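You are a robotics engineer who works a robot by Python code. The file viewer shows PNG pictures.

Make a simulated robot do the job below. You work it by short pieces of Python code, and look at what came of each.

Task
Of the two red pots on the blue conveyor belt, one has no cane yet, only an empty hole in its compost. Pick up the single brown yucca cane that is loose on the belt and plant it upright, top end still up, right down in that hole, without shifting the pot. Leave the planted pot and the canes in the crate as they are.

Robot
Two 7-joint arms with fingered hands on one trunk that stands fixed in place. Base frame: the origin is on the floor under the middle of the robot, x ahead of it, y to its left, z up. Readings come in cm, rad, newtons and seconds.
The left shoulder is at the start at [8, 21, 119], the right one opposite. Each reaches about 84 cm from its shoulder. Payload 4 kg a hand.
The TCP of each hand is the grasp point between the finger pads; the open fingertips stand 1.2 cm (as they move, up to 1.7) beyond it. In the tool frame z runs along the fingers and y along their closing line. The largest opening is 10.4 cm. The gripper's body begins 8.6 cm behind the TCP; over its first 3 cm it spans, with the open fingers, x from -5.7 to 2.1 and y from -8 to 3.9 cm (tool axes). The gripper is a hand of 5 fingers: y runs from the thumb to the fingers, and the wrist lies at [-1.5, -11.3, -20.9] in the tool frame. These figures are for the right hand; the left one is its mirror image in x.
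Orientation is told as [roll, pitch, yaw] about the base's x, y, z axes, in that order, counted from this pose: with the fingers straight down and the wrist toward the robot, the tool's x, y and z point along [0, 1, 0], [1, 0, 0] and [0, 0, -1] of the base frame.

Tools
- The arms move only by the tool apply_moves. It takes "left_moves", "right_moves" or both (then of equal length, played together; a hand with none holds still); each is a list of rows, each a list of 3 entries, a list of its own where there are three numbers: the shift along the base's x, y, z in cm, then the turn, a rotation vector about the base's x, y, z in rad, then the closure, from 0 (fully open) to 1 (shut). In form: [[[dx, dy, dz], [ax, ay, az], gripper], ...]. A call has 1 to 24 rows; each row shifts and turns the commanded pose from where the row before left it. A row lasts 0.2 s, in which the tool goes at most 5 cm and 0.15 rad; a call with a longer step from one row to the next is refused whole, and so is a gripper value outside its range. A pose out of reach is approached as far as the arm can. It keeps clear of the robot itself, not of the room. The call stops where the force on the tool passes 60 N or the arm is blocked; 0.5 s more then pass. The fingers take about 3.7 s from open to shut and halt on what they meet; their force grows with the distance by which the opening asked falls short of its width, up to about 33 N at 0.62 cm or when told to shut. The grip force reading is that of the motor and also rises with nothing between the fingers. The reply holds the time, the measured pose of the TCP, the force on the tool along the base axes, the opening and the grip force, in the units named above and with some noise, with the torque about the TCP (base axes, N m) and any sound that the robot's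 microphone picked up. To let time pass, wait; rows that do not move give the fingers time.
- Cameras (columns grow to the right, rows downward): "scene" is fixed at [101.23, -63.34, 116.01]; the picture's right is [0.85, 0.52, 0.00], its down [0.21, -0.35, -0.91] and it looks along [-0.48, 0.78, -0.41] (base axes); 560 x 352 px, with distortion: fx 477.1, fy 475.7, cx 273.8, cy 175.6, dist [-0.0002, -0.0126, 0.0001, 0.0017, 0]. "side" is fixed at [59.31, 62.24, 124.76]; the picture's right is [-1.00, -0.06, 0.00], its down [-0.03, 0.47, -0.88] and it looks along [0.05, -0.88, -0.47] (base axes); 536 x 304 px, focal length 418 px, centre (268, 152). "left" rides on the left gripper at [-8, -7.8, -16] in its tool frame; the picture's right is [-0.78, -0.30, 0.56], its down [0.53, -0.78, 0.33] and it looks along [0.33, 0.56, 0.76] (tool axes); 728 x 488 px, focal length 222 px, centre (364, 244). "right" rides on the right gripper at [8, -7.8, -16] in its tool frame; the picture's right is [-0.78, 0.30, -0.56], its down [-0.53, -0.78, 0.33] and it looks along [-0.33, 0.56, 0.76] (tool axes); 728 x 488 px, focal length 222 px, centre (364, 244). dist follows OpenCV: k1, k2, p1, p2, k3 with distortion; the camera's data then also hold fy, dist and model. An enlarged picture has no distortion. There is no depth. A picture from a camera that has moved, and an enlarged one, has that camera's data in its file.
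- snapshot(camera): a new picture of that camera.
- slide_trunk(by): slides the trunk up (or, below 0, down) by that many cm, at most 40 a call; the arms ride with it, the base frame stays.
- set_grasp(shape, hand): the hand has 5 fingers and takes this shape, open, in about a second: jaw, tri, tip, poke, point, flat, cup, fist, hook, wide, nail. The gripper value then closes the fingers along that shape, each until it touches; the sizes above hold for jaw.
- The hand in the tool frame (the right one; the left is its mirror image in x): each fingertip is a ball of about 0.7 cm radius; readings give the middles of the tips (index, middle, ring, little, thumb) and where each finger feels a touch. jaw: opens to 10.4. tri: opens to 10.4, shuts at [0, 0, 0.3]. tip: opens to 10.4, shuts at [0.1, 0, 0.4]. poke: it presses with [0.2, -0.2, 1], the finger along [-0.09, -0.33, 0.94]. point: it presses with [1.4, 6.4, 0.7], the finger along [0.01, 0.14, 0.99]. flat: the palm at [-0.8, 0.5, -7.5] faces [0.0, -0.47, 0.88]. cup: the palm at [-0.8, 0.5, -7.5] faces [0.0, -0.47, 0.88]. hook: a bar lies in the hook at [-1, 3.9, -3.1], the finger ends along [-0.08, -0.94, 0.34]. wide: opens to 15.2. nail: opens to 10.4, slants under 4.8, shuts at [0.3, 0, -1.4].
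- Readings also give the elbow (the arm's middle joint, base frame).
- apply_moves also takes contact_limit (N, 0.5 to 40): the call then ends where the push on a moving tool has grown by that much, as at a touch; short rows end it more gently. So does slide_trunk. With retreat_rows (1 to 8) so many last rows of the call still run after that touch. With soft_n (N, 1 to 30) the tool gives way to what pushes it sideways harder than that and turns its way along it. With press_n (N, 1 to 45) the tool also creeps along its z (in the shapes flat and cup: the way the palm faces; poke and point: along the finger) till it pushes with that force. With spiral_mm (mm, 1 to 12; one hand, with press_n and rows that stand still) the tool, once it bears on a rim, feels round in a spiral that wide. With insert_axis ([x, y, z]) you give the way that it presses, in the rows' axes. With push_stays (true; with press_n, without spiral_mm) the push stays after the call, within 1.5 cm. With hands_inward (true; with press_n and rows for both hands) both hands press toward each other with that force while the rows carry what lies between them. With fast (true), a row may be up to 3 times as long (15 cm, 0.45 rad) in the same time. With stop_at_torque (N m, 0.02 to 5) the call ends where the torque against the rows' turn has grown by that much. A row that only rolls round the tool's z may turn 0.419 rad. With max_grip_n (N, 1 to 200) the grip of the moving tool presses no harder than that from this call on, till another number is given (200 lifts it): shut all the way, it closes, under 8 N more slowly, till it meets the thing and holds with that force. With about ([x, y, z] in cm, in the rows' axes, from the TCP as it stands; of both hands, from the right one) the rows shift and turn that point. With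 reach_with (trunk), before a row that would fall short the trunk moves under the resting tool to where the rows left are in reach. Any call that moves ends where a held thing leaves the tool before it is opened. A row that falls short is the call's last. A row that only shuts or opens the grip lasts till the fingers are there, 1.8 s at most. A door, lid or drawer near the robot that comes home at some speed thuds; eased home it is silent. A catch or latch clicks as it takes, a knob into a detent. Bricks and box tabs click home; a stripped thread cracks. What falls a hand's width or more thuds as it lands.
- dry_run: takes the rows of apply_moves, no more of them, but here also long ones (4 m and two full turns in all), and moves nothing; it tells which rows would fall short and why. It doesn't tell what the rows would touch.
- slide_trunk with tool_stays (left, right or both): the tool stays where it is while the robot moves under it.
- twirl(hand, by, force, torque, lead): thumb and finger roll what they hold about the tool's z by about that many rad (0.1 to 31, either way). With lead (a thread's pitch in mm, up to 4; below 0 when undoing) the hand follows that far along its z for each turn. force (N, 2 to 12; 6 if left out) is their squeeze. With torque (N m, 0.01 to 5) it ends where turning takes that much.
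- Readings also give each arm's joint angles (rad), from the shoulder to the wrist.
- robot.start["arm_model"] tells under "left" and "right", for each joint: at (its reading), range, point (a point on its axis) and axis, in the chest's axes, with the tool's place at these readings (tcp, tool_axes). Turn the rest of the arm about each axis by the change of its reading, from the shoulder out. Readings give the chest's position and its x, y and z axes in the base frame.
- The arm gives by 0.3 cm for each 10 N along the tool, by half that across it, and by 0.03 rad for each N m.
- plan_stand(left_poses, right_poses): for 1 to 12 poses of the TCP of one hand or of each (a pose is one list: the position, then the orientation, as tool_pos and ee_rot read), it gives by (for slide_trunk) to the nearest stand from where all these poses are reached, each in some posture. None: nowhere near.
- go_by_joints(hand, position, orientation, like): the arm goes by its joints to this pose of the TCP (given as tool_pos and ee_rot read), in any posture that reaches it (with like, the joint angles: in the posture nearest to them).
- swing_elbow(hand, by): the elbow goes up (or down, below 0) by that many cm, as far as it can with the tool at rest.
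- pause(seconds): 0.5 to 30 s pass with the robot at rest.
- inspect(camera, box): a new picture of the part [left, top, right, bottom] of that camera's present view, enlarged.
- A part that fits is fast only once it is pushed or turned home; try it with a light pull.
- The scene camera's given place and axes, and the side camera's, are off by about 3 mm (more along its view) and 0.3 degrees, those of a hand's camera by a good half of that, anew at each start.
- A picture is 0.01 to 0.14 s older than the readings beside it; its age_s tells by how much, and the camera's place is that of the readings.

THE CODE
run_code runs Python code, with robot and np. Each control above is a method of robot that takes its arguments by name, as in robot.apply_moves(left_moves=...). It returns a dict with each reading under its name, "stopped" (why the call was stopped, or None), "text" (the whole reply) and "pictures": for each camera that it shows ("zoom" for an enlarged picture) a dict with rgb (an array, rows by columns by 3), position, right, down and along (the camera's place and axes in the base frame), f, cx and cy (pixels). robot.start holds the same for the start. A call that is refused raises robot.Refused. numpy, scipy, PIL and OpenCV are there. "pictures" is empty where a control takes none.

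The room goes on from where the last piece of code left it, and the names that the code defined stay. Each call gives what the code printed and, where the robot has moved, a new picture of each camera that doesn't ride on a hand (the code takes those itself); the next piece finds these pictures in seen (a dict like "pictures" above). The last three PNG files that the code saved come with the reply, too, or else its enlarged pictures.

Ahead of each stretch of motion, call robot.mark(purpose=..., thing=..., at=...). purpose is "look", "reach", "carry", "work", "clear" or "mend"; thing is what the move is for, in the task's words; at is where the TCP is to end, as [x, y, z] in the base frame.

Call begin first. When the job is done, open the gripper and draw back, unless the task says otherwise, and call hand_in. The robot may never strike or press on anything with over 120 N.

Request:
begin()

```text
The code runs in /workdir/runs/start0.
t: 0.0
left_tool_pos: [43.08, 14.46, 97.55]
left_ee_rot: [0.0, 0.002, 0.0]
left_wrist_force: [0.2, -0.3, 0.4]
left_wrist_torque: [-0.03, 0.0, 0.03]
left_grip_width: 10.38
left_grip_force: 0.2
left_shape: jaw
left_fingertips: [[-0.57, 5.77, 0.37], [1.09, 5.91, 0.42], [2.85, 6.03, 0.01], [4.23, 5.72, -1.82], [0.0, -5.82, 0.27]]
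left_joint angles: [-0.117, 0.456, -0.106, 2.187, -0.099, -2.005, 0.157]
left_elbow: [19.43, 19.46, 91.05]
right_tool_pos: [41.36, -23.38, 96.32]
right_ee_rot: [-0.001, 0.002, 0.001]
right_wrist_force: [0.6, -0.9, -0.6]
right_wrist_torque: [0.0, 0.01, 0.02]
right_grip_width: 10.38
right_grip_force: 0.0
right_shape: jaw
right_fingertips: [[0.6, 5.71, 0.28], [-1.08, 5.91, 0.34], [-2.83, 5.91, -0.02], [-4.32, 5.72, -1.95], [0.0, -5.93, 0.18]]
right_joint angles: [0.169, 0.368, 0.009, 2.251, 0.113, -1.979, -0.099]
right_elbow: [16.71, -22.59, 90.62]
trunk travel left (down, up): [-56.5, 27.5]
chest position: [0.23, 0.02, 119.01]
chest axes: [[1.0, 0.0, -0.002], [0.0, 1.0, 0.0002], [0.002, -0.0002, 1.0]]
at 0 s; pictures: scene, side
```

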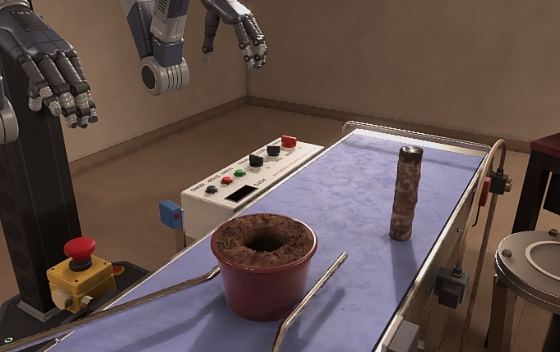

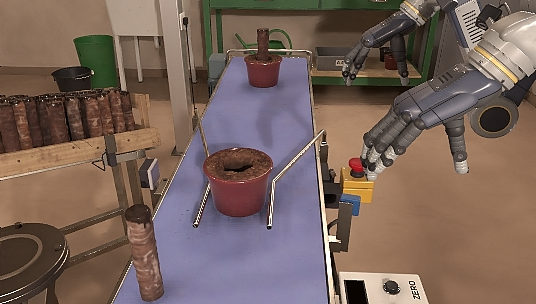

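```python
from PIL import Image
import json
print(robot.start.keys())
for c,p in robot.start['pictures'].items():
    print(c,{k:v for k,v in p.items() if k!='rgb'})
print(robot.start['arm_model'])
def save(p,name,scale=1):
    im=Image.fromarray(p['rgb'].astype(np.uint8))
    if scale!=1: im=im.resize((im.width*scale,im.height*scale),Image.LANCZOS)
    im.save(name)
z1=robot.inspect(camera='scene',box=[350,130,460,255])['pictures']['zoom']
z2=robot.inspect(camera='side',box=[90,194,200,304])['pictures']['zoom']
for z in (z1,z2): print({k:v for k,v in z.items() if k!='rgb'}, z['rgb'].shape)
save(z1,'a.png');save(z2,'b.png')
```

```text
dict_keys(['stopped', 'text', 't', 'left_tool_pos', 'left_ee_rot', 'left_wrist_force', 'left_wrist_torque', 'left_grip_width', 'left_grip_force', 'left_shape', 'left_fingertips', 'left_joint angles', 'left_elbow', 'right_tool_pos', 'right_ee_rot', 'right_wrist_force', 'right_wrist_torque', 'right_grip_width', 'right_grip_force', 'right_shape', 'right_fingertips', 'right_joint angles', 'right_elbow', 'trunk travel left (down, up)', 'chest position', 'chest axes', 'pictures', 'arm_model'])
scene {'position': array([101.23, -63.34, 116.01]), 'right': array([0.8531, 0.5217, 0.    ]), 'down': array([ 0.2147, -0.351 , -0.9114]), 'along': array([-0.4755,  0.7776, -0.4115]), 'f': 477.1, 'cx': 273.8, 'cy': 175.6, 'fy': 475.7, 'dist': array([-0.0002, -0.0126,  0.0001,  0.0017,  0.    ]), 'model': 'radial', 'age_s': 0.065}
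right {'position': array([ 33.54, -15.35, 112.58]), 'right': array([ 0.2975, -0.7764,  0.5556]), 'down': array([-0.777 , -0.535 , -0.3317]), 'along': array([ 0.5547, -0.3331, -0.7625]), 'f': 222.4, 'cx': 364.0, 'cy': 244.0, 'age_s': 0.044}
left {'position': array([ 35.47,   6.47, 113.46]), 'right': array([-0.2969, -0.7755, -0.5571]), 'down': array([-0.777 ,  0.5354, -0.3312]), 'along': array([ 0.5551,  0.3345, -0.7615]), 'f': 222.4, 'cx': 364.0, 'cy': 244.0, 'age_s': 0.027}
side {'position': array([ 59.31,  62.24, 124.76]), 'right': array([-0.9983, -0.0583,  0.    ]), 'down': array([-0.0274,  0.47  , -0.8823]), 'along': array([ 0.0514, -0.8808, -0.4708]), 'f': 417.6, 'cx': 268.0, 'cy': 152.0, 'age_s': 0.057}
{'left': {'at': [-0.11729, 0.45518, -0.10681, 2.18672, -0.09931, -2.00503, 0.15708], 'range': [[-1.8675, 1.8675], [-1.15192, 2.16421], [-2.56563, 2.56563], [0.03491, 2.56563], [-2.86234, 2.86234], [-2.00713, 2.00713], [-3.00197, 3.00197]], 'point': [[7.74, 21.03, 7.02], [7.76, 21.03, 0.02], [11.7, 20.56, -8.05], [19.16, 19.9, -27.78], [21.85, 18.87, -18.4], [31.23, 15.97, -0.52], [35.46, 15.97, -6.1]], 'axis': [[-0.002, 0.0002, 1.0], [-0.1169, -0.9931, 0.0], [-0.4384, 0.0516, 0.8973], [-0.2113, -0.9763, -0.0471], [-0.4597, 0.1418, -0.8767], [-0.1247, -0.9877, -0.0944], [-0.6042, 0.0002, 0.7968]], 'slides': [False, False, False, False, False, False, False], 'tcp': [42.64, 14.47, -21.41], 'tool_axes': [[0.0, 1.0, -0.0002], [1.0, 0.0, 0.003], [0.003, -0.0002, -1.0]]}, 'right': {'at': [0.16912, 0.36826, 0.00908, 2.25147, 0.1131, -1.97833, -0.09948], 'range': [[-1.8675, 1.8675], [-1.15192, 2.16421], [-2.56563, 2.56563], [0.03491, 2.56563], [-2.86234, 2.86234], [-2.00713, 2.00713], [-3.00197, 3.00197]], 'point': [[7.74, -20.97, 7.03], [7.76, -20.97, 0.03], [10.97, -21.52,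 -8.36], [16.62, -22.46, -28.66], [19.6, -23.03, -19.34], [29.57, -24.88, -1.63], [33.8, -24.89, -7.21]], 'axis': [[0.002, -0.0002, -1.0], [-0.1683, -0.9857, -0.0001], [0.3567, -0.0608, -0.9322], [-0.1767, -0.9843, -0.0034], [0.4884, -0.0907, 0.8679], [-0.0791, -0.9951, -0.0595], [0.6042, -0.0004, -0.7968]], 'slides': [False, False, False, False, False, False, False], 'tcp': [40.98, -23.39, -22.52], 'tool_axes': [[0.0, 1.0, -0.0005], [1.0, 0.0, 0.003], [0.003, -0.0005, -1.0]]}}
{'position': array([101.23, -63.34, 116.01]), 'right': array([0.8531, 0.5217, 0.    ]), 'down': array([ 0.2147, -0.351 , -0.9114]), 'along': array([-0.4755,  0.7776, -0.4115]), 'f': 1332.1, 'cx': -85.9, 'cy': 127.6, 'age_s': 0.065} (350, 560, 3)
{'position': array([ 59.31,  62.24, 124.76]), 'right': array([-0.9983, -0.0583,  0.    ]), 'down': array([-0.0274,  0.47  , -0.8823]), 'along': array([ 0.0514, -0.8808, -0.4708]), 'f': 1154.1, 'cx': 607.9, 'cy': -116.1, 'age_s': 0.057} (304, 536, 3)
at 0 s; pictures: a.png, b.png
```

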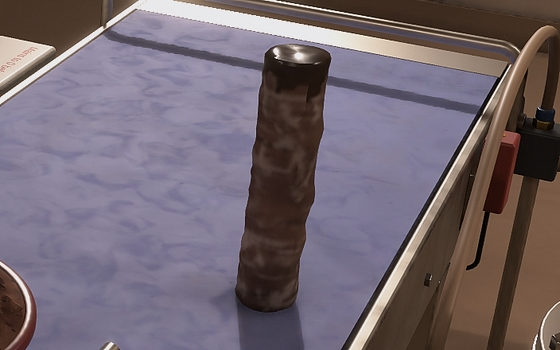

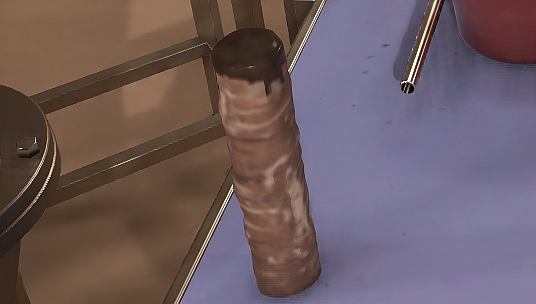

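```python
z3=robot.inspect(camera='scene',box=[195,205,335,293])['pictures']['zoom']
z4=robot.inspect(camera='side',box=[180,140,300,220])['pictures']['zoom']
for z in (z3,z4): print({k:v for k,v in z.items() if k!='rgb'}, z['rgb'].shape)
save(z3,'a.png',2);save(z4,'b.png',2)
pl=robot.snapshot(camera='left')['pictures']['left'];pr=robot.snapshot(camera='right')['pictures']['right']
Image.fromarray(np.vstack([pl['rgb'],pr['rgb']]).astype(np.uint8)).save('c.png')
```

```text
{'position': array([101.23, -63.34, 116.01]), 'right': array([0.8531, 0.5217, 0.    ]), 'down': array([ 0.2147, -0.351 , -0.9114]), 'along': array([-0.4755,  0.7776, -0.4115]), 'f': 1890.5, 'cx': 315.1, 'cy': -116.9, 'age_s': 0.065} (350, 560, 3)
{'position': array([ 59.31,  62.24, 124.76]), 'right': array([-0.9983, -0.0583,  0.    ]), 'down': array([-0.0274,  0.47  , -0.8823]), 'along': array([ 0.0514, -0.8808, -0.4708]), 'f': 1586.9, 'cx': 374.4, 'cy': 45.6, 'age_s': 0.057} (304, 536, 3)
at 0 s; pictures: a.png, b.png, c.png
```

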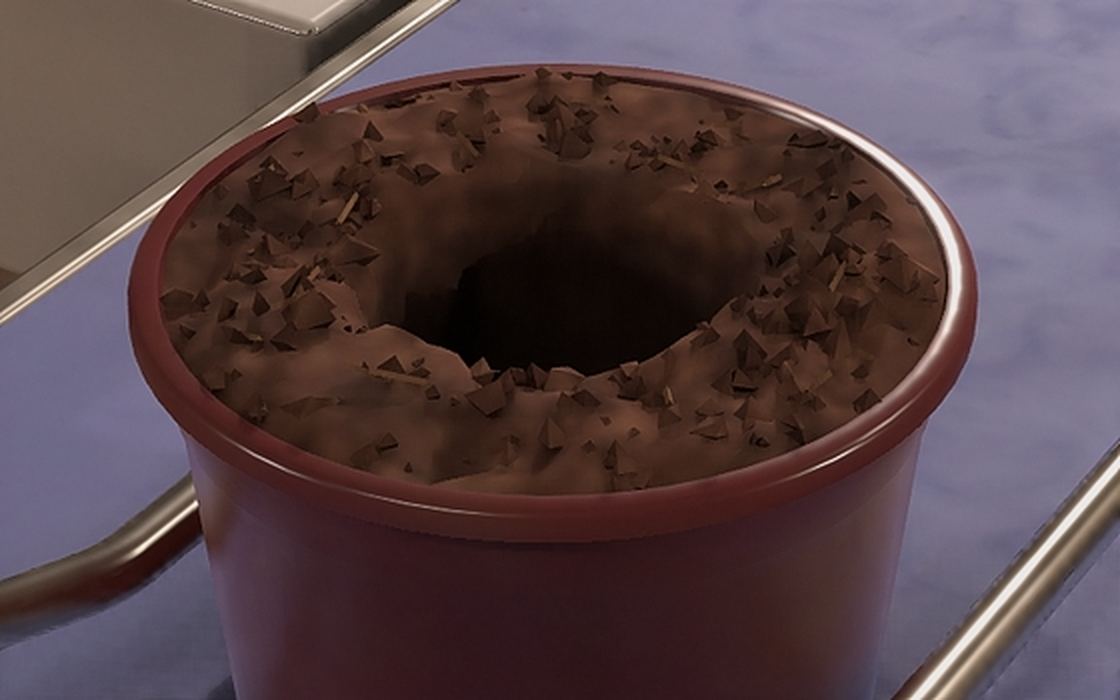

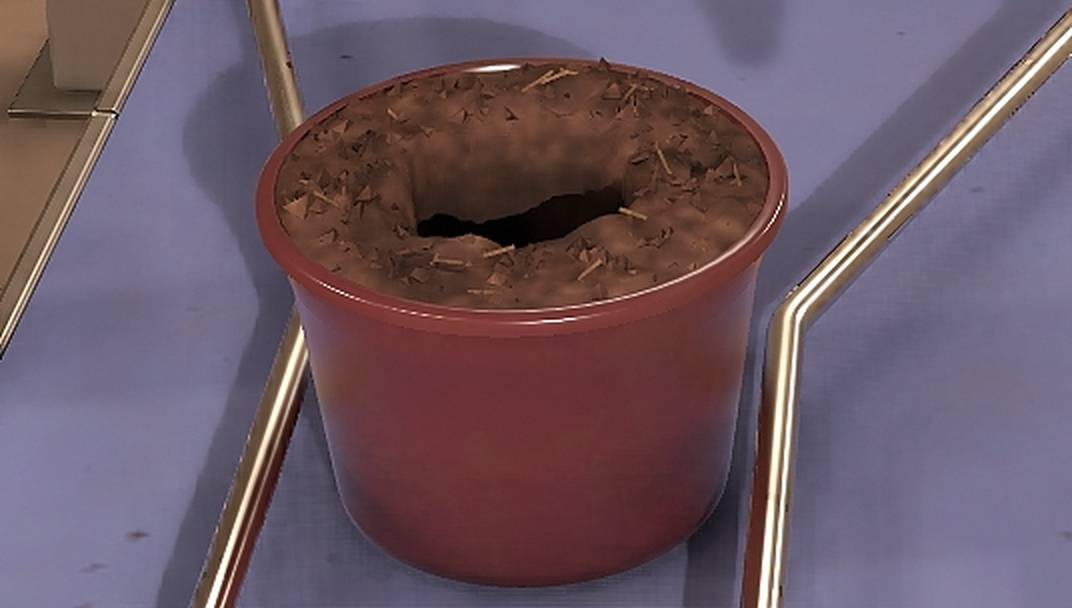

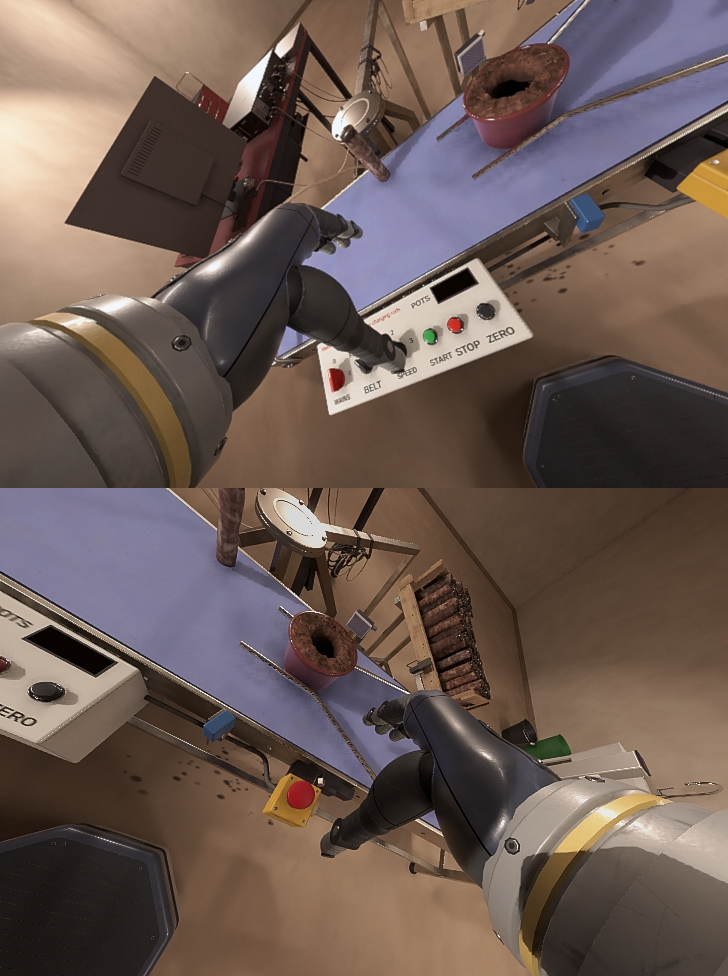

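```python
from scipy.optimize import least_squares
from scipy.spatial.transform import Rotation as Rot
def ray(p,u,v):
    d=p['along']+p['right']*(u-p['cx'])/p['f']+p['down']*(v-p['cy'])/p.get('fy',p['f'])
    return np.array(p['position'],float),d/np.linalg.norm(d)
def tri(*rays):
    A=np.zeros((3,3));b=np.zeros(3)
    for o,d in rays:
        M=np.eye(3)-np.outer(d,d);A+=M;b+=M@o
    x=np.linalg.solve(A,b)
    return x,[round(float(np.linalg.norm(np.cross(x-o,d))),2) for o,d in rays]
def proj(p,X):
    X=np.atleast_2d(X)-p['position']
    z=X@p['along']
    return np.c_[p['cx']+p['f']*(X@p['right'])/z,p['cy']+p.get('fy',p['f'])*(X@p['down'])/z]
def onz(r,z):
    o,d=r;return o+d*(z-o[2])/d[2]
print('top',tri(ray(z1,298,54),ray(z2,248,48)))
print('bot',tri(ray(z1,266,295),ray(z2,288,273)))
# rim outer outlines
a=np.array([(128,295),(150,222),(240,143),(400,84),(550,64),(700,75),(850,128),(945,205),(978,290)])/2
b=np.array([(256,205),(275,152),(350,98),(430,68),(520,57),(650,70),(740,110),(780,155),(790,195)])/2
print('rim', tri(ray(z3,553/2,285/2),ray(z4,523/2,190/2)))
zl=robot.inspect(camera='left',box=[450,35,590,155])['pictures']['zoom']
zr=robot.inspect(camera='right',box=[270,110,380,210])['pictures']['zoom']
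zl2=robot.inspect(camera='left',box=[320,115,420,190])['pictures']['zoom']
save(zl,'a.png');save(zr,'b.png');save(zl2,'c.png')
```

```text
top (array([81.94375244, 12.14389903, 87.22238505]), [0.04, 0.04])
bot (array([81.87650494, 12.24968181, 70.37629056]), [0.01, 0.01])
rim (array([ 70.19632801, -15.15668631,  80.039355  ]), [0.03, 0.03])
at 0 s; pictures: a.png, b.png, c.png
```

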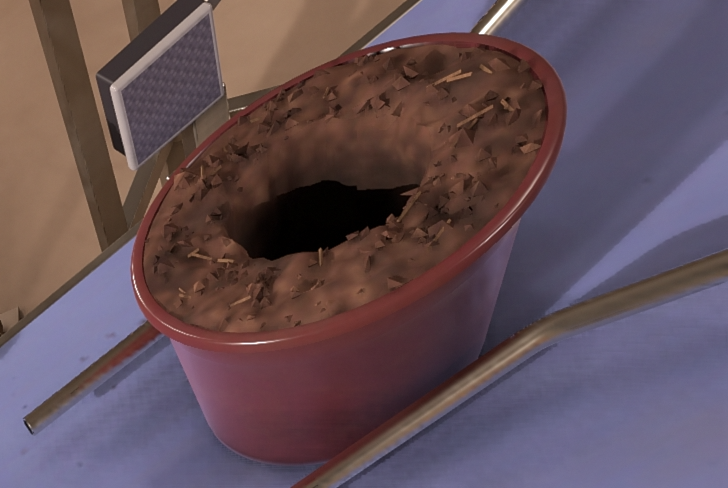

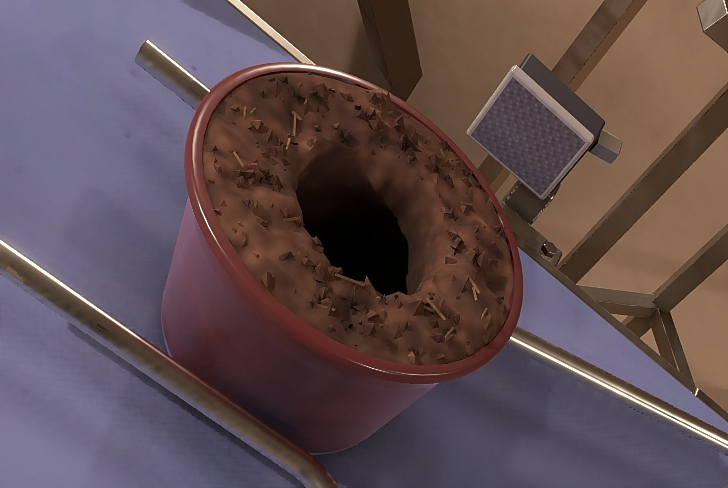

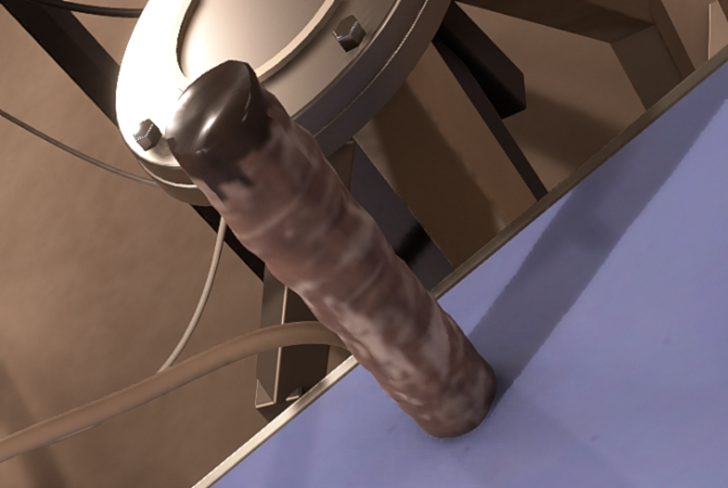

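```python
import cv2
def rect(p,c,z,half=9,s=28):
    n=int(2*half*s)
    g=(np.arange(n)/s-half)
    # image up = +x, left=+y
    X=c[0]-g[:,None]+0*g[None,:];Y=c[1]-g[None,:]+0*g[:,None]
    uv=proj(p,np.c_[X.ravel(),Y.ravel(),np.full(n*n,z)]).astype(np.float32)
    im=cv2.remap(p['rgb'].astype(np.uint8),uv[:,0].reshape(n,n),uv[:,1].reshape(n,n),cv2.INTER_CUBIC)
    im=(255*(im/255.)**0.7).astype(np.uint8)
    for r in (2,3,7): cv2.circle(im,(n//2,n//2),int(r*s),(0,255,0),1)
    cv2.drawMarker(im,(n//2,n//2),(0,255,0))
    return im
c=(70.2,-15.2)
ims=[rect(p,c,80.3) for p in (z3,z4,zl,zr)]
Image.fromarray(np.vstack([np.hstack(ims[:2]),np.hstack(ims[2:])])).save('a.png')
print('top',tri(ray(z1,298,54),ray(z2,248,48),ray(zl2,210,103)))
print('bot',tri(ray(z1,266,295),ray(z2,288,273),ray(zl2,455,398)))
for p,w,X in ((z1,66,[81.9,12.2,86]),(z1,62,[81.9,12.2,71]),(z2,76,[81.9,12.2,86]),(z2,66,[81.9,12.2,71])):
    d=(np.array(X)-p['position'])
    print(w/p['f']*(d@p['along'])*(d@p['along'])/np.hypot(d@p['along'],d@p['right']))
z5=robot.inspect(camera='side',box=[220,20,310,95])['pictures']['zoom'];save(z5,'b.png',2)
```

```text
top (array([81.90882458, 12.29611899, 87.25848778]), [0.09, 0.09, 0.08])
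bot (array([81.83345295, 12.45547599, 70.40217134]), [0.13, 0.13, 0.17])
3.824752269677945
3.889431656602306
3.9939445859204445
3.886653219584245
at 0 s; pictures: a.png, b.png
```

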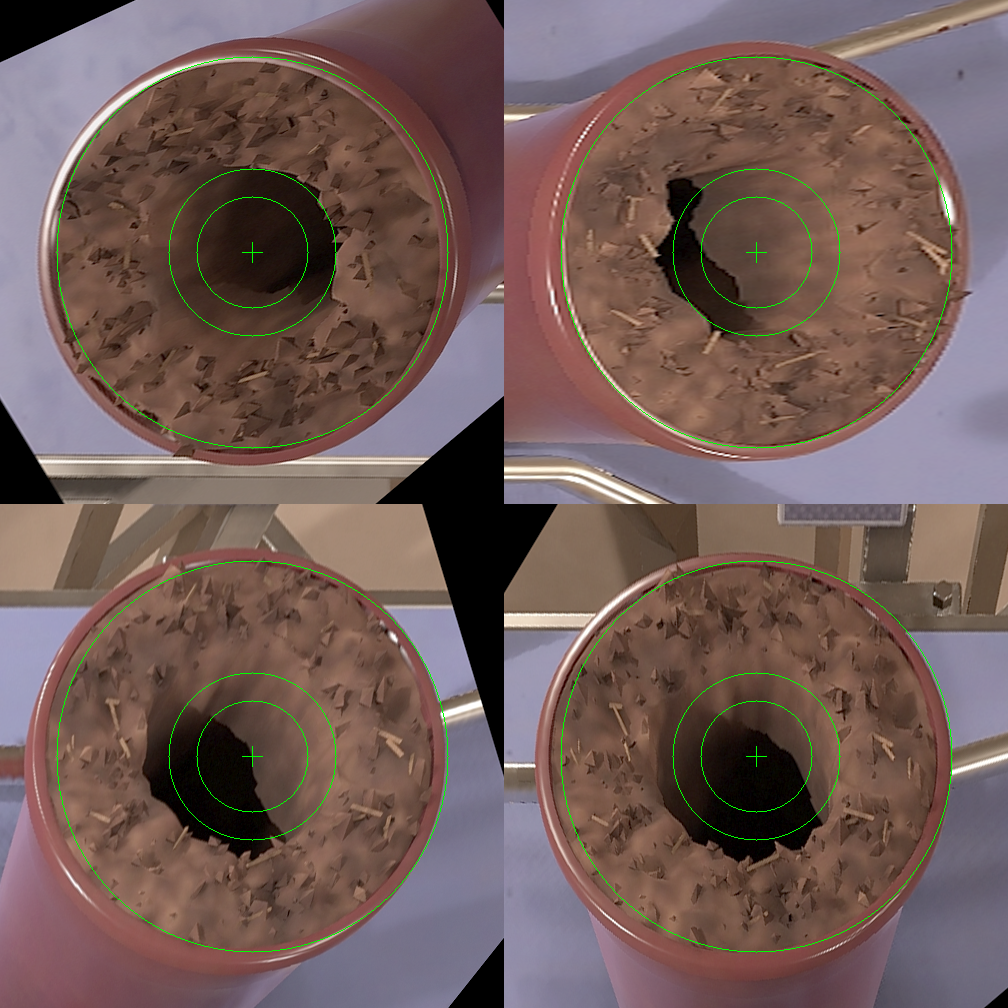

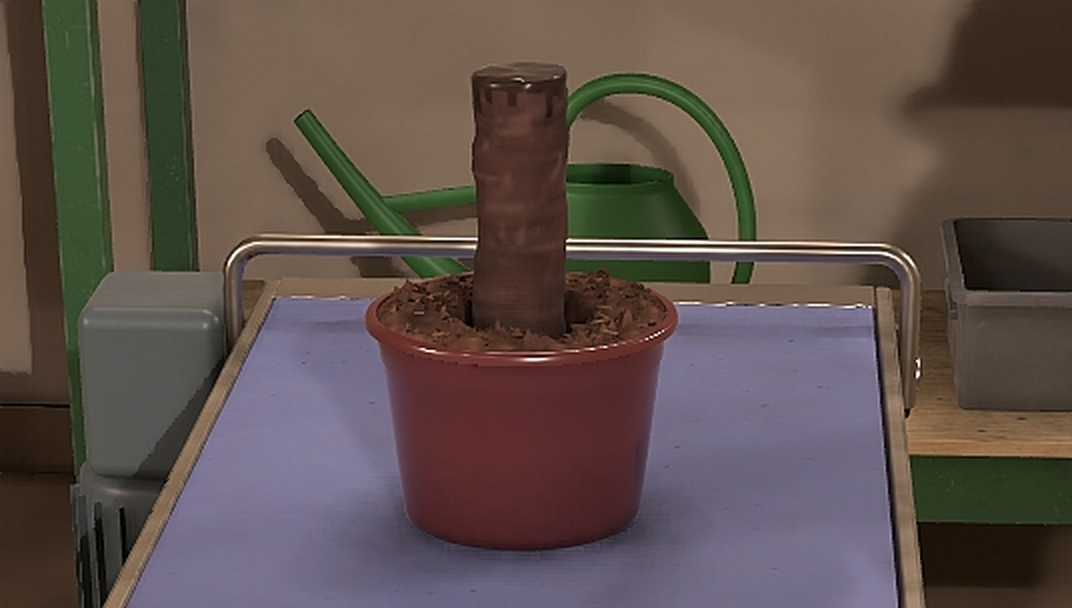

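```python
S=robot.start['pictures']
print('estop',tri(ray(S['scene'],79,243),ray(S['side'],357,161),ray(pr,301,795-488)))
print('mains',tri(ray(S['scene'],289,138),ray(pl,336,379)))
print('zero',tri(ray(S['scene'],211,188),ray(pl,487,311),ray(pr,45,692-488),ray(S['side'],391,286)))
print('rail end',tri(ray(S['scene'],346,255),ray(S['side'],195,226)))
pc=onz(ray(z5,521/2,312/2),80.2);print('planted pot',pc)
o,d=ray(z5,520/2,72/2);print('planted cane top',o+d*(pc[1]-o[1])/d[1])
R0=np.array([[0,1,0],[1,0,0],[0,0,-1]],float).T
def Rtool(yaw,pitch):
    y,t=np.radians(yaw),np.radians(pitch)
    z=np.array([np.cos(y)*np.cos(t),np.sin(y)*np.cos(t),-np.sin(t)])
    yy=np.array([-np.sin(y),np.cos(y),0])
    return np.c_[np.cross(yy,z),yy,z]
def rpy(R): return Rot.from_matrix(R@R0.T).as_euler('xyz')
def Rof(e): return Rot.from_euler('xyz',e).as_matrix()@R0
for pitch in (0,8,20):
    poses=[[81.5,12.6,85,*rpy(Rtool(-35,pitch))],[81.5,12.6,98,*rpy(Rtool(-35,pitch))],[70,-14.6,98,*rpy(Rtool(-52,pitch))],[70,-14.6,86,*rpy(Rtool(-52,pitch))]]
    poses=[[float(v) for v in p] for p in poses]
    print(pitch,robot.plan_stand(left_poses=poses)['text'])
    dp=np.array([81.5,12.6,85])-robot.start['left_tool_pos']
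    rv=Rot.from_matrix(Rtool(-35,pitch)@Rof(robot.start['left_ee_rot']).T).as_rotvec()
    print(robot.dry_run(left_moves=[[(dp/16).tolist(),(rv/16).tolist(),0]]*16)['text'])
```

```text
estop (array([ 42.84916207, -25.20409623,  76.09137967]), [0.22, 0.43, 0.42])
mains (array([41.31761493, 41.85267409, 72.2480785 ]), [0.4, 0.4])
zero (array([41.1493089 ,  8.92426742, 70.99788344]), [0.08, 0.03, 0.19, 0.22])
rail end (array([77.55156269, -2.59855015, 73.10101293]), [0.04, 0.04])
planted pot [ 70.58709336 -98.44559558  80.2       ]
planted cane top [ 70.57134253 -98.44559558  91.52333779]
0 by: -30.0
left hand would fall short: row 16 (row 16: joint 4 at its end (1 is at the shoulder); short by 1.1 cm and 0.052 rad; the last pose is in reach with the trunk moved by -15.0 cm; with reach_with the robot looks for a place from which the rows are in reach)
left fingertips at the last pose, as now bent (base frame): [[84.9, 17.1, 85.6], [85.0, 17.1, 83.9], [84.8, 17.4, 82.2], [83.0, 18.3, 80.7], [78.1, 7.6, 85.0]]
8 by: -20.0
every row is in reach
left fingertips at the last pose, as now bent (base frame): [[85.0, 17.1, 85.6], [84.9, 17.2, 83.9], [84.4, 17.7, 82.2], [82.6, 18.6, 81.0], [78.1, 7.6, 85.0]]
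20 by: -20.0
every row is in reach
left fingertips at the last pose, as now bent (base frame): [[85.1, 17.0, 85.5], [84.7, 17.4, 83.9], [84.0, 18.0, 82.4], [81.9, 19.1, 81.6], [78.1, 7.6, 84.9]]
at 0 s; pictures: scene, side
```

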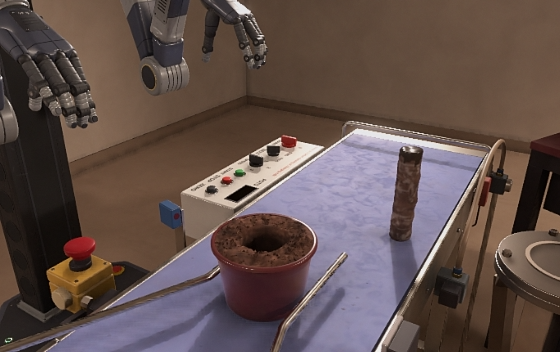

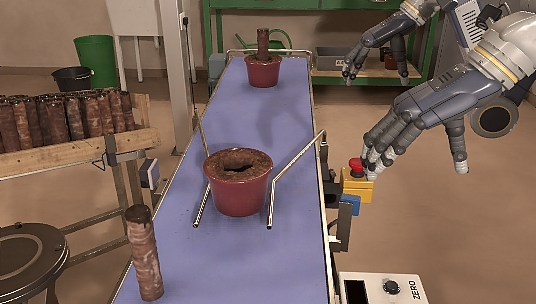

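```python
def brief(r,keys=('stopped','t','left_tool_pos','left_ee_rot','left_wrist_force','left_wrist_torque','left_grip_width','left_grip_force','left_fingertips','left_joint angles','left_elbow','right_tool_pos','chest position')):
    for k in keys: print(k,r.get(k))
def rows_from(P,Rs,G):
    return [[(P[i+1]-P[i]).tolist(),Rot.from_matrix(Rs[i+1]@Rs[i].T).as_rotvec().tolist(),float(G[i])] for i in range(len(P)-1)]
def ease(n):
    w=np.minimum(np.minimum(np.arange(1,n+1),np.arange(n,0,-1)),3.)
    return np.r_[0,np.cumsum(w)/w.sum()]
def line(p0,Ra,p1,Rb,n,g):
    s=ease(n);rv=Rot.from_matrix(Rb@Ra.T).as_rotvec()
    return rows_from([np.array(p0)+(np.array(p1)-p0)*t for t in s],[Rot.from_rotvec(rv*t).as_matrix()@Ra for t in s],[g]*n)
cane=np.array([81.85,12.35,85.0])
Rg=Rtool(-35,8);h=np.array([np.cos(np.radians(-35)),np.sin(np.radians(-35)),0])
pg=cane-0.4*h;pre=pg-7*h
robot.mark(purpose='reach',thing='loose yucca cane',at=pg.tolist())
r=robot.slide_trunk(by=-9);brief(r)
rows=line(r['left_tool_pos'],Rof(r['left_ee_rot']),pre,Rg,15,0)
d=robot.dry_run(left_moves=rows);print(d['text'])
if 'every row is in reach' in d['text']:
    r=robot.apply_moves(left_moves=rows);brief(r)
    pl=robot.snapshot(camera='left')['pictures']['left'];save(pl,'a.png')
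```

```text
stopped None
t 1.7
left_tool_pos [43.03, 14.42, 88.49]
left_ee_rot [0.0, 0.002, 0.0]
left_wrist_force [-0.8, -0.3, -0.1]
left_wrist_torque [-0.02, 0.02, 0.01]
left_grip_width 10.38
left_grip_force 0.0
left_fingertips [[-0.57, 5.77, 0.37], [1.09, 5.91, 0.42], [2.85, 6.03, 0.01], [4.23, 5.72, -1.82], [0.0, -5.82, 0.27]]
left_joint angles [-0.117, 0.456, -0.106, 2.189, -0.099, -2.007, 0.155]
left_elbow [19.17, 19.74, 82.39]
right_tool_pos [41.33, -23.4, 87.36]
chest position [0.18, -0.05, 110.09]
every row is in reach
left fingertips at the last pose, as now bent (base frame): [[79.3, 21.2, 85.5], [79.3, 21.4, 83.8], [78.8, 21.8, 82.2], [76.9, 22.8, 81.0], [72.5, 11.7, 85.0]]
stopped None
t 5.7
left_tool_pos [75.59, 16.58, 85.12]
left_ee_rot [-1.431, -0.005, 0.963]
left_wrist_force [-0.9, 0.2, -0.2]
left_wrist_torque [-0.01, 0.0, -0.01]
left_grip_width 10.38
left_grip_force 0.1
left_fingertips [[-0.57, 5.77, 0.37], [1.09, 5.91, 0.42], [2.85, 6.03, 0.01], [4.23, 5.72, -1.82], [0.0, -5.82, 0.27]]
left_joint angles [-0.283, 0.574, 0.433, 1.066, 0.133, -0.14, 1.119]
left_elbow [22.21, 16.05, 83.99]
right_tool_pos [41.35, -23.35, 87.29]
chest position [0.32, -0.15, 110.01]
at 6 s; pictures: scene, side, a.png
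```

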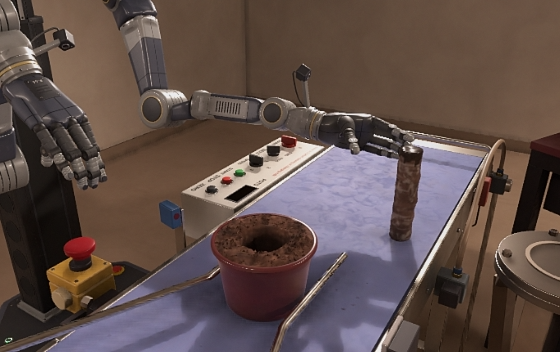

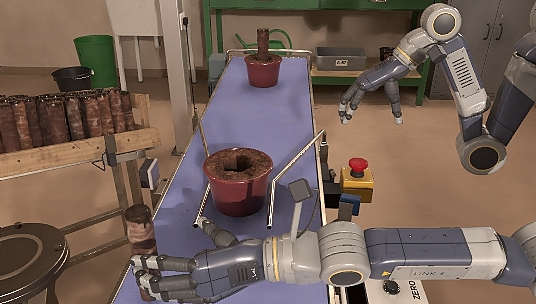

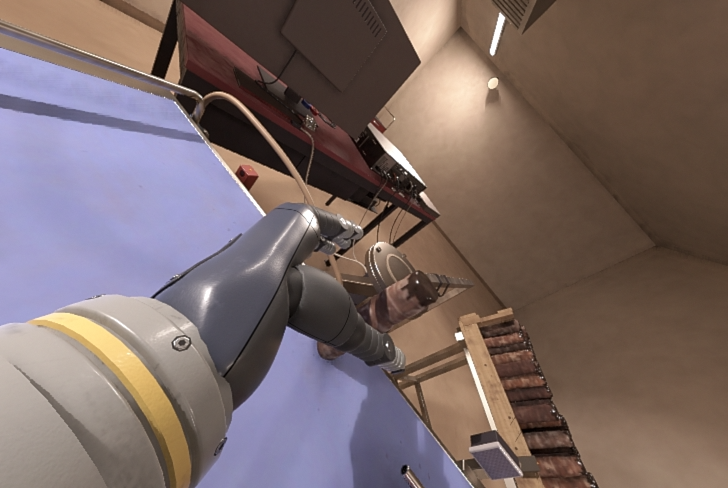

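```python
def overlay(p,circles=(),pts=(),scale=1):
    im=cv2.resize(p['rgb'].astype(np.uint8),None,fx=scale,fy=scale,interpolation=cv2.INTER_CUBIC)
    a=np.linspace(0,2*np.pi,50)
    for c,rad in circles:
        uv=proj(p,np.array(c)+np.c_[rad*np.cos(a),rad*np.sin(a),0*a])*scale
        cv2.polylines(im,[uv.round().astype(np.int32)],True,(0,255,0),1)
    for X in pts:
        cv2.drawMarker(im,tuple(int(v) for v in (proj(p,X)[0]*scale).round()),(255,255,0),markerSize=8)
    return im
def tips(r): return np.array(r['left_tool_pos'])+np.array(r['left_fingertips'])@Rof(r['left_ee_rot']).T
za=robot.inspect(camera='left',box=[280,210,480,380])['pictures']['zoom']
zb=robot.inspect(camera='scene',box=[320,100,450,190])['pictures']['zoom']
zc=robot.inspect(camera='side',box=[105,195,245,304])['pictures']['zoom']
C=[([81.85,12.35,87.2],1.95),([81.85,12.35,70.3],1.95)]
for z,n,s in ((za,'a',1),(zb,'b',2),(zc,'c',2)):
    Image.fromarray(overlay(z,C,tips(r),s)).save(n+'.png')
```

```text
at 6 s; pictures: a.png, b.png, c.png
```

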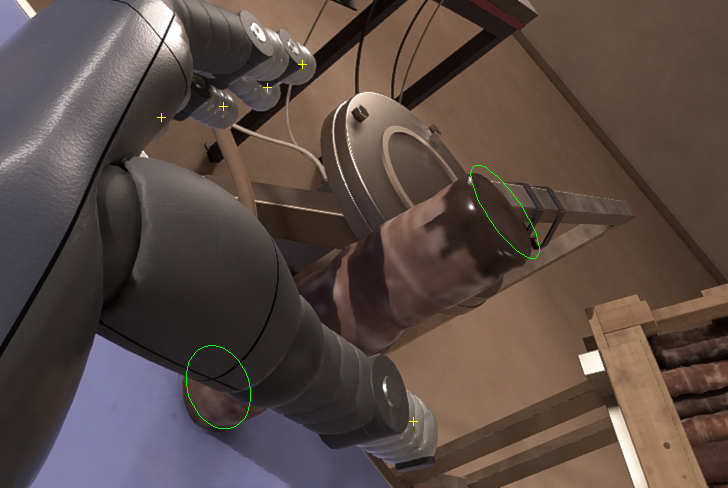

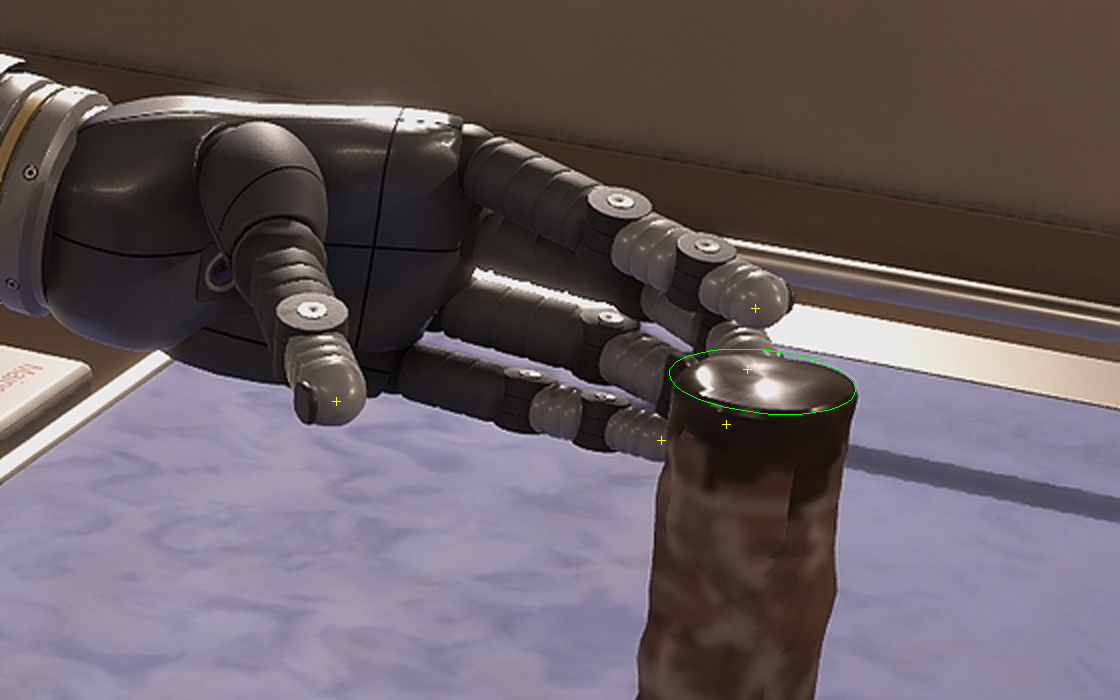

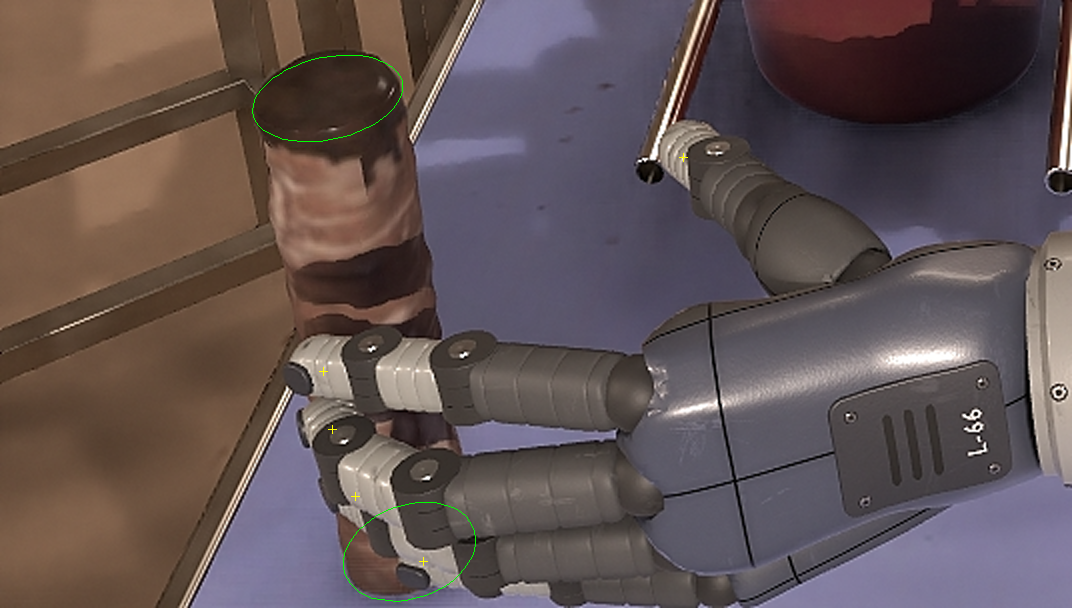

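```python
cane=np.array([81.8,12.25,84.6]);pg=cane-0.3*h
robot.mark(purpose='reach',thing='loose yucca cane',at=pg.tolist())
rows=line(r['left_tool_pos'],Rof(r['left_ee_rot']),pg,Rg,6,0)
for i,row in enumerate(rows): row[2]=0.05*(i+1)
r=robot.apply_moves(left_moves=rows);brief(r)
if r['stopped'] is None and np.linalg.norm(np.array(r['left_tool_pos'])-pg)<0.35:
    r=robot.apply_moves(left_moves=[[[0,0,0],[0,0,0],1]]*3,max_grip_n=15);print(r['text'])
za=robot.inspect(camera='left',box=[260,190,460,360])['pictures']['zoom']
zb=robot.inspect(camera='scene',box=[340,130,460,250])['pictures']['zoom']
zc=robot.inspect(camera='side',box=[95,195,235,304])['pictures']['zoom']
for z,n,s in ((za,'a',1),(zb,'b',2),(zc,'c',2)):
    Image.fromarray(overlay(z,C,tips(r),s)).save(n+'.png')
```

```text
stopped None
t 7.4
left_tool_pos [81.62, 12.54, 84.57]
left_ee_rot [-1.429, 0.002, 0.962]
left_wrist_force [-0.9, -0.2, -0.7]
left_wrist_torque [0.02, 0.01, -0.03]
left_grip_width 6.96
left_grip_force 0.1
left_fingertips [[-0.58, 3.87, 0.5], [1.03, 4.18, 0.37], [2.66, 4.47, -0.03], [4.3, 4.62, -1.41], [0.03, -3.82, 0.47]]
left_joint angles [-0.305, 0.838, 0.557, 0.658, 0.031, 0.033, 1.051]
left_elbow [27.85, 13.75, 88.94]
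right_tool_pos [41.33, -23.37, 87.32]
chest position [0.35, -0.16, 110.01]
t: 9.5
left_tool_pos: [81.61, 12.52, 84.54]
left_ee_rot: [-1.428, 0.003, 0.959]
left_wrist_force: [0.7, 0.0, 0.1]
left_mean force: [0.15, 0.1, -0.13]
left_wrist_torque: [0.08, -0.03, 0.01]
left_grip_width: 3.38
left_grip_force: 15.1
left_shape: jaw
left_fingertips: [[-0.57, 2.24, 0.42], [1.11, 2.29, 0.42], [2.78, 2.34, 0.04], [4.26, 1.9, -1.16], [0.01, -2.84, 0.28]]
left_touch: [[-0.6, 1.81, 0.23], [1.11, 1.78, 0.4], [2.9, 1.66, 0.12], -, [-0.01, -2.33, 0.11]]
left_joint angles: [-0.307, 0.838, 0.557, 0.658, 0.031, 0.033, 1.051]
left_elbow: [27.85, 13.75, 88.94]
right_tool_pos: [41.33, -23.37, 87.32]
right_ee_rot: [-0.001, 0.002, 0.001]
right_wrist_force: [-0.2, 0.3, 0.4]
right_mean force: [-0.12, 0.09, -0.13]
right_wrist_torque: [0.01, 0.04, -0.02]
right_grip_width: 10.38
right_grip_force: 0.1
right_shape: jaw
right_fingertips: [[0.6, 5.71, 0.28], [-1.08, 5.91, 0.34], [-2.83, 5.91, -0.02], [-4.32, 5.72, -1.95], [0.0, -5.93, 0.18]]
right_joint angles: [0.166, 0.368, 0.014, 2.253, 0.112, -1.981, -0.101]
right_elbow: [16.87, -22.53, 81.3]
left joints allow a turn about the tool's z of: [0.698, -1.745]
trunk travel left (down, up): [-47.5, 36.5]
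chest position: [0.36, -0.16, 110.01]
chest axes: [[1.0, 0.0, -0.0028], [0.0, 1.0, 0.0003], [0.0028, -0.0003, 1.0]]
at 10 s; pictures: scene, side, a.png, b.png, c.png
```

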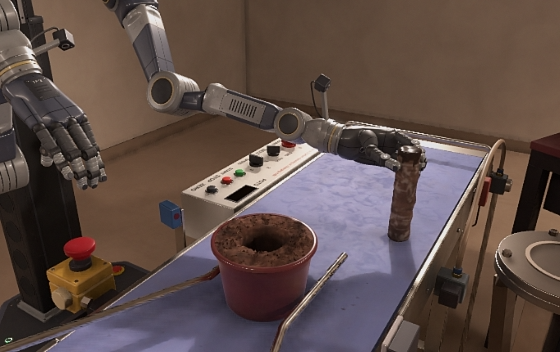

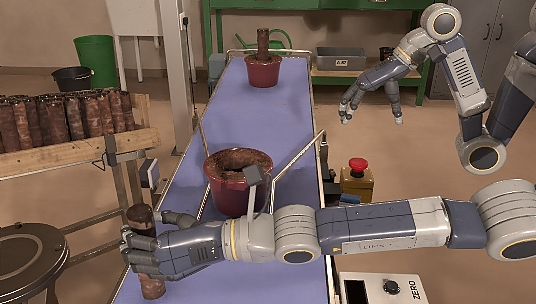

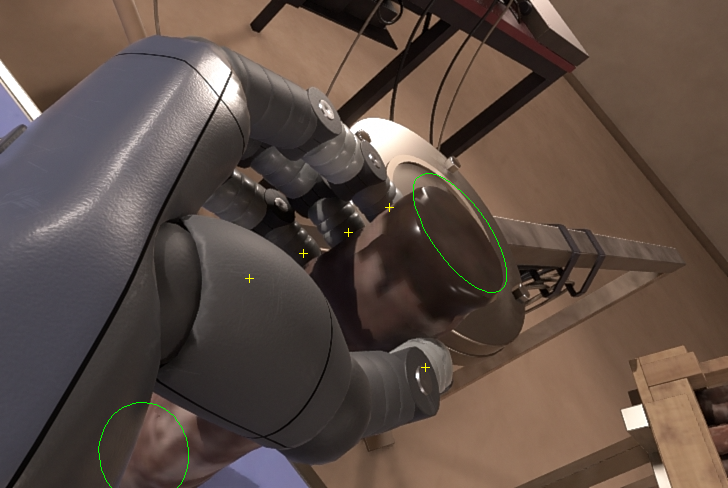

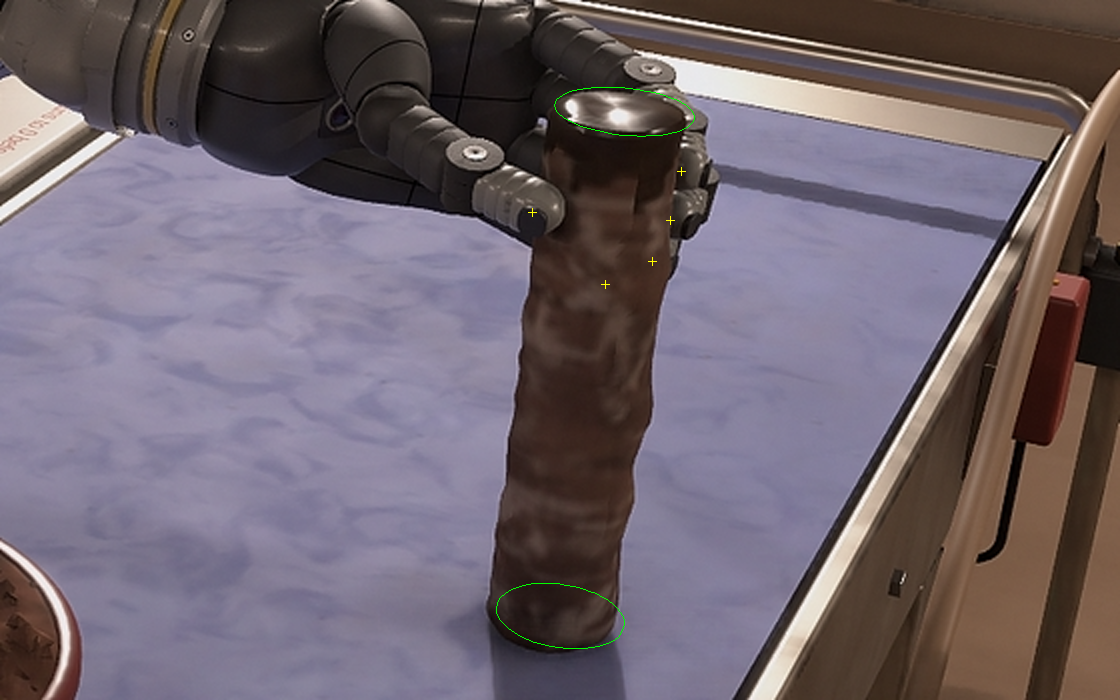

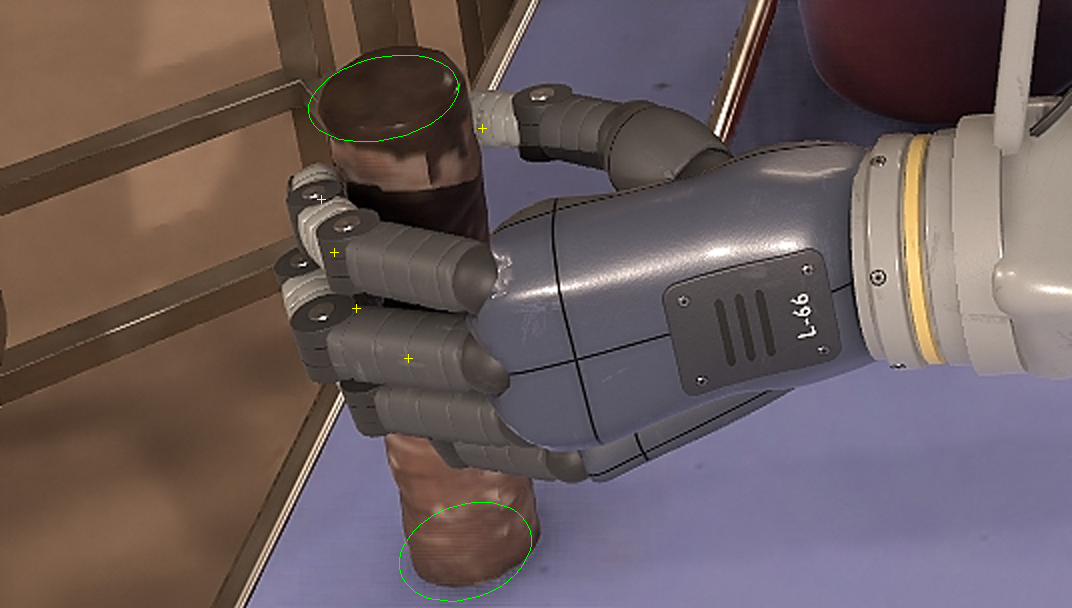

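```python
hole=np.array([70.05,-15.0])
Rp=Rtool(-55,8)
off=Rp@np.array([0,-0.3,0.1])
p0=np.array(r['left_tool_pos']);Ra=Rof(r['left_ee_rot'])
p3=np.array([hole[0]-off[0],hole[1]-off[1],97.3])
p1=p0+[0,0,15];p2=p0+0.25*(p3-p0);p2[2]=100.5
t=np.linspace(0,1,400)[:,None]
B=(1-t)**3*p0+3*(1-t)**2*t*p1+3*(1-t)*t**2*p2+t**3*p3
L=np.r_[0,np.cumsum(np.linalg.norm(np.diff(B,axis=0),axis=1))]
s=ease(18)
P=np.array([np.interp(s*L[-1],L,B[:,k]) for k in range(3)]).T
fr=np.linalg.norm(P[:,:2]-p0[:2],axis=1);fr/=fr[-1]
rv=Rot.from_matrix(Rp@Ra.T).as_rotvec()
rows=rows_from(P,[Rot.from_rotvec(rv*f).as_matrix()@Ra for f in fr],[1]*18)
print(P.round(1))
d=robot.dry_run(left_moves=rows);print(d['text'])
if 'every row is in reach' in d['text']:
    robot.mark(purpose='carry',thing='loose yucca cane',at=p3.tolist())
    r=robot.apply_moves(left_moves=rows);brief(r);print(r.get('left_touch'))
    za=robot.inspect(camera='scene',box=[190,80,340,280])['pictures']['zoom']
    zb=robot.inspect(camera='side',box=[180,55,300,190])['pictures']['zoom']
    pr=robot.snapshot(camera='right')['pictures']['right']
    C=[([*hole,100],1.95),([*hole,83.1],1.95),([*hole,80.3],3),([*hole,80.2],7.4)]
    for z,n,s_ in ((za,'a',2),(zb,'b',2),(pr,'c',1)):
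        Image.fromarray(overlay(z,C,tips(r),s_)).save(n+'.png')
```

```text
[[ 81.6  12.5  84.5]
 [ 81.6  12.5  85.4]
 [ 81.6  12.5  87. ]
 [ 81.5  12.2  89.4]
 [ 81.3  11.7  91.8]
 [ 80.9  10.8  94. ]
 [ 80.3   9.4  95.9]
 [ 79.5   7.5  97.3]
 [ 78.6   5.4  98.1]
 [ 77.7   3.2  98.6]
 [ 76.8   1.   98.8]
 [ 75.8  -1.3  98.8]
 [ 74.9  -3.5  98.7]
 [ 74.   -5.8  98.5]
 [ 73.   -8.   98.2]
 [ 72.1 -10.3  98. ]
 [ 71.2 -12.5  97.6]
 [ 70.5 -14.   97.4]
 [ 70.2 -14.7  97.3]]
every row is in reach
left fingertips at the last pose, as now bent (base frame): [[72.4, -13.8, 97.8], [72.3, -13.6, 96.1], [71.9, -13.1, 94.4], [70.8, -12.2, 93.1], [68.2, -16.6, 97.2]]
stopped None
t 13.9
left_tool_pos [70.51, -14.87, 97.18]
left_ee_rot [-1.429, 0.001, 0.608]
left_wrist_force [-0.3, -0.3, -0.9]
left_wrist_torque [0.04, 0.0, -0.01]
left_grip_width 3.34
left_grip_force 14.7
left_fingertips [[-0.4, 2.17, 0.4], [1.11, 2.29, 0.42], [2.78, 2.34, 0.04], [4.26, 1.9, -1.16], [0.01, -2.84, 0.28]]
left_joint angles [-0.97, 0.948, 0.871, 1.093, -0.347, -0.326, 1.154]
left_elbow [19.99, 0.58, 91.65]
right_tool_pos [41.28, -23.56, 87.17]
chest position [0.35, -0.18, 109.98]
[[-0.48, 1.84, 0.31], [1.07, 1.79, 0.4], [2.75, 1.71, 0.05], None, [0.08, -2.31, 0.18]]
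at 14 s; pictures: scene, side, a.png, b.png, c.png
```

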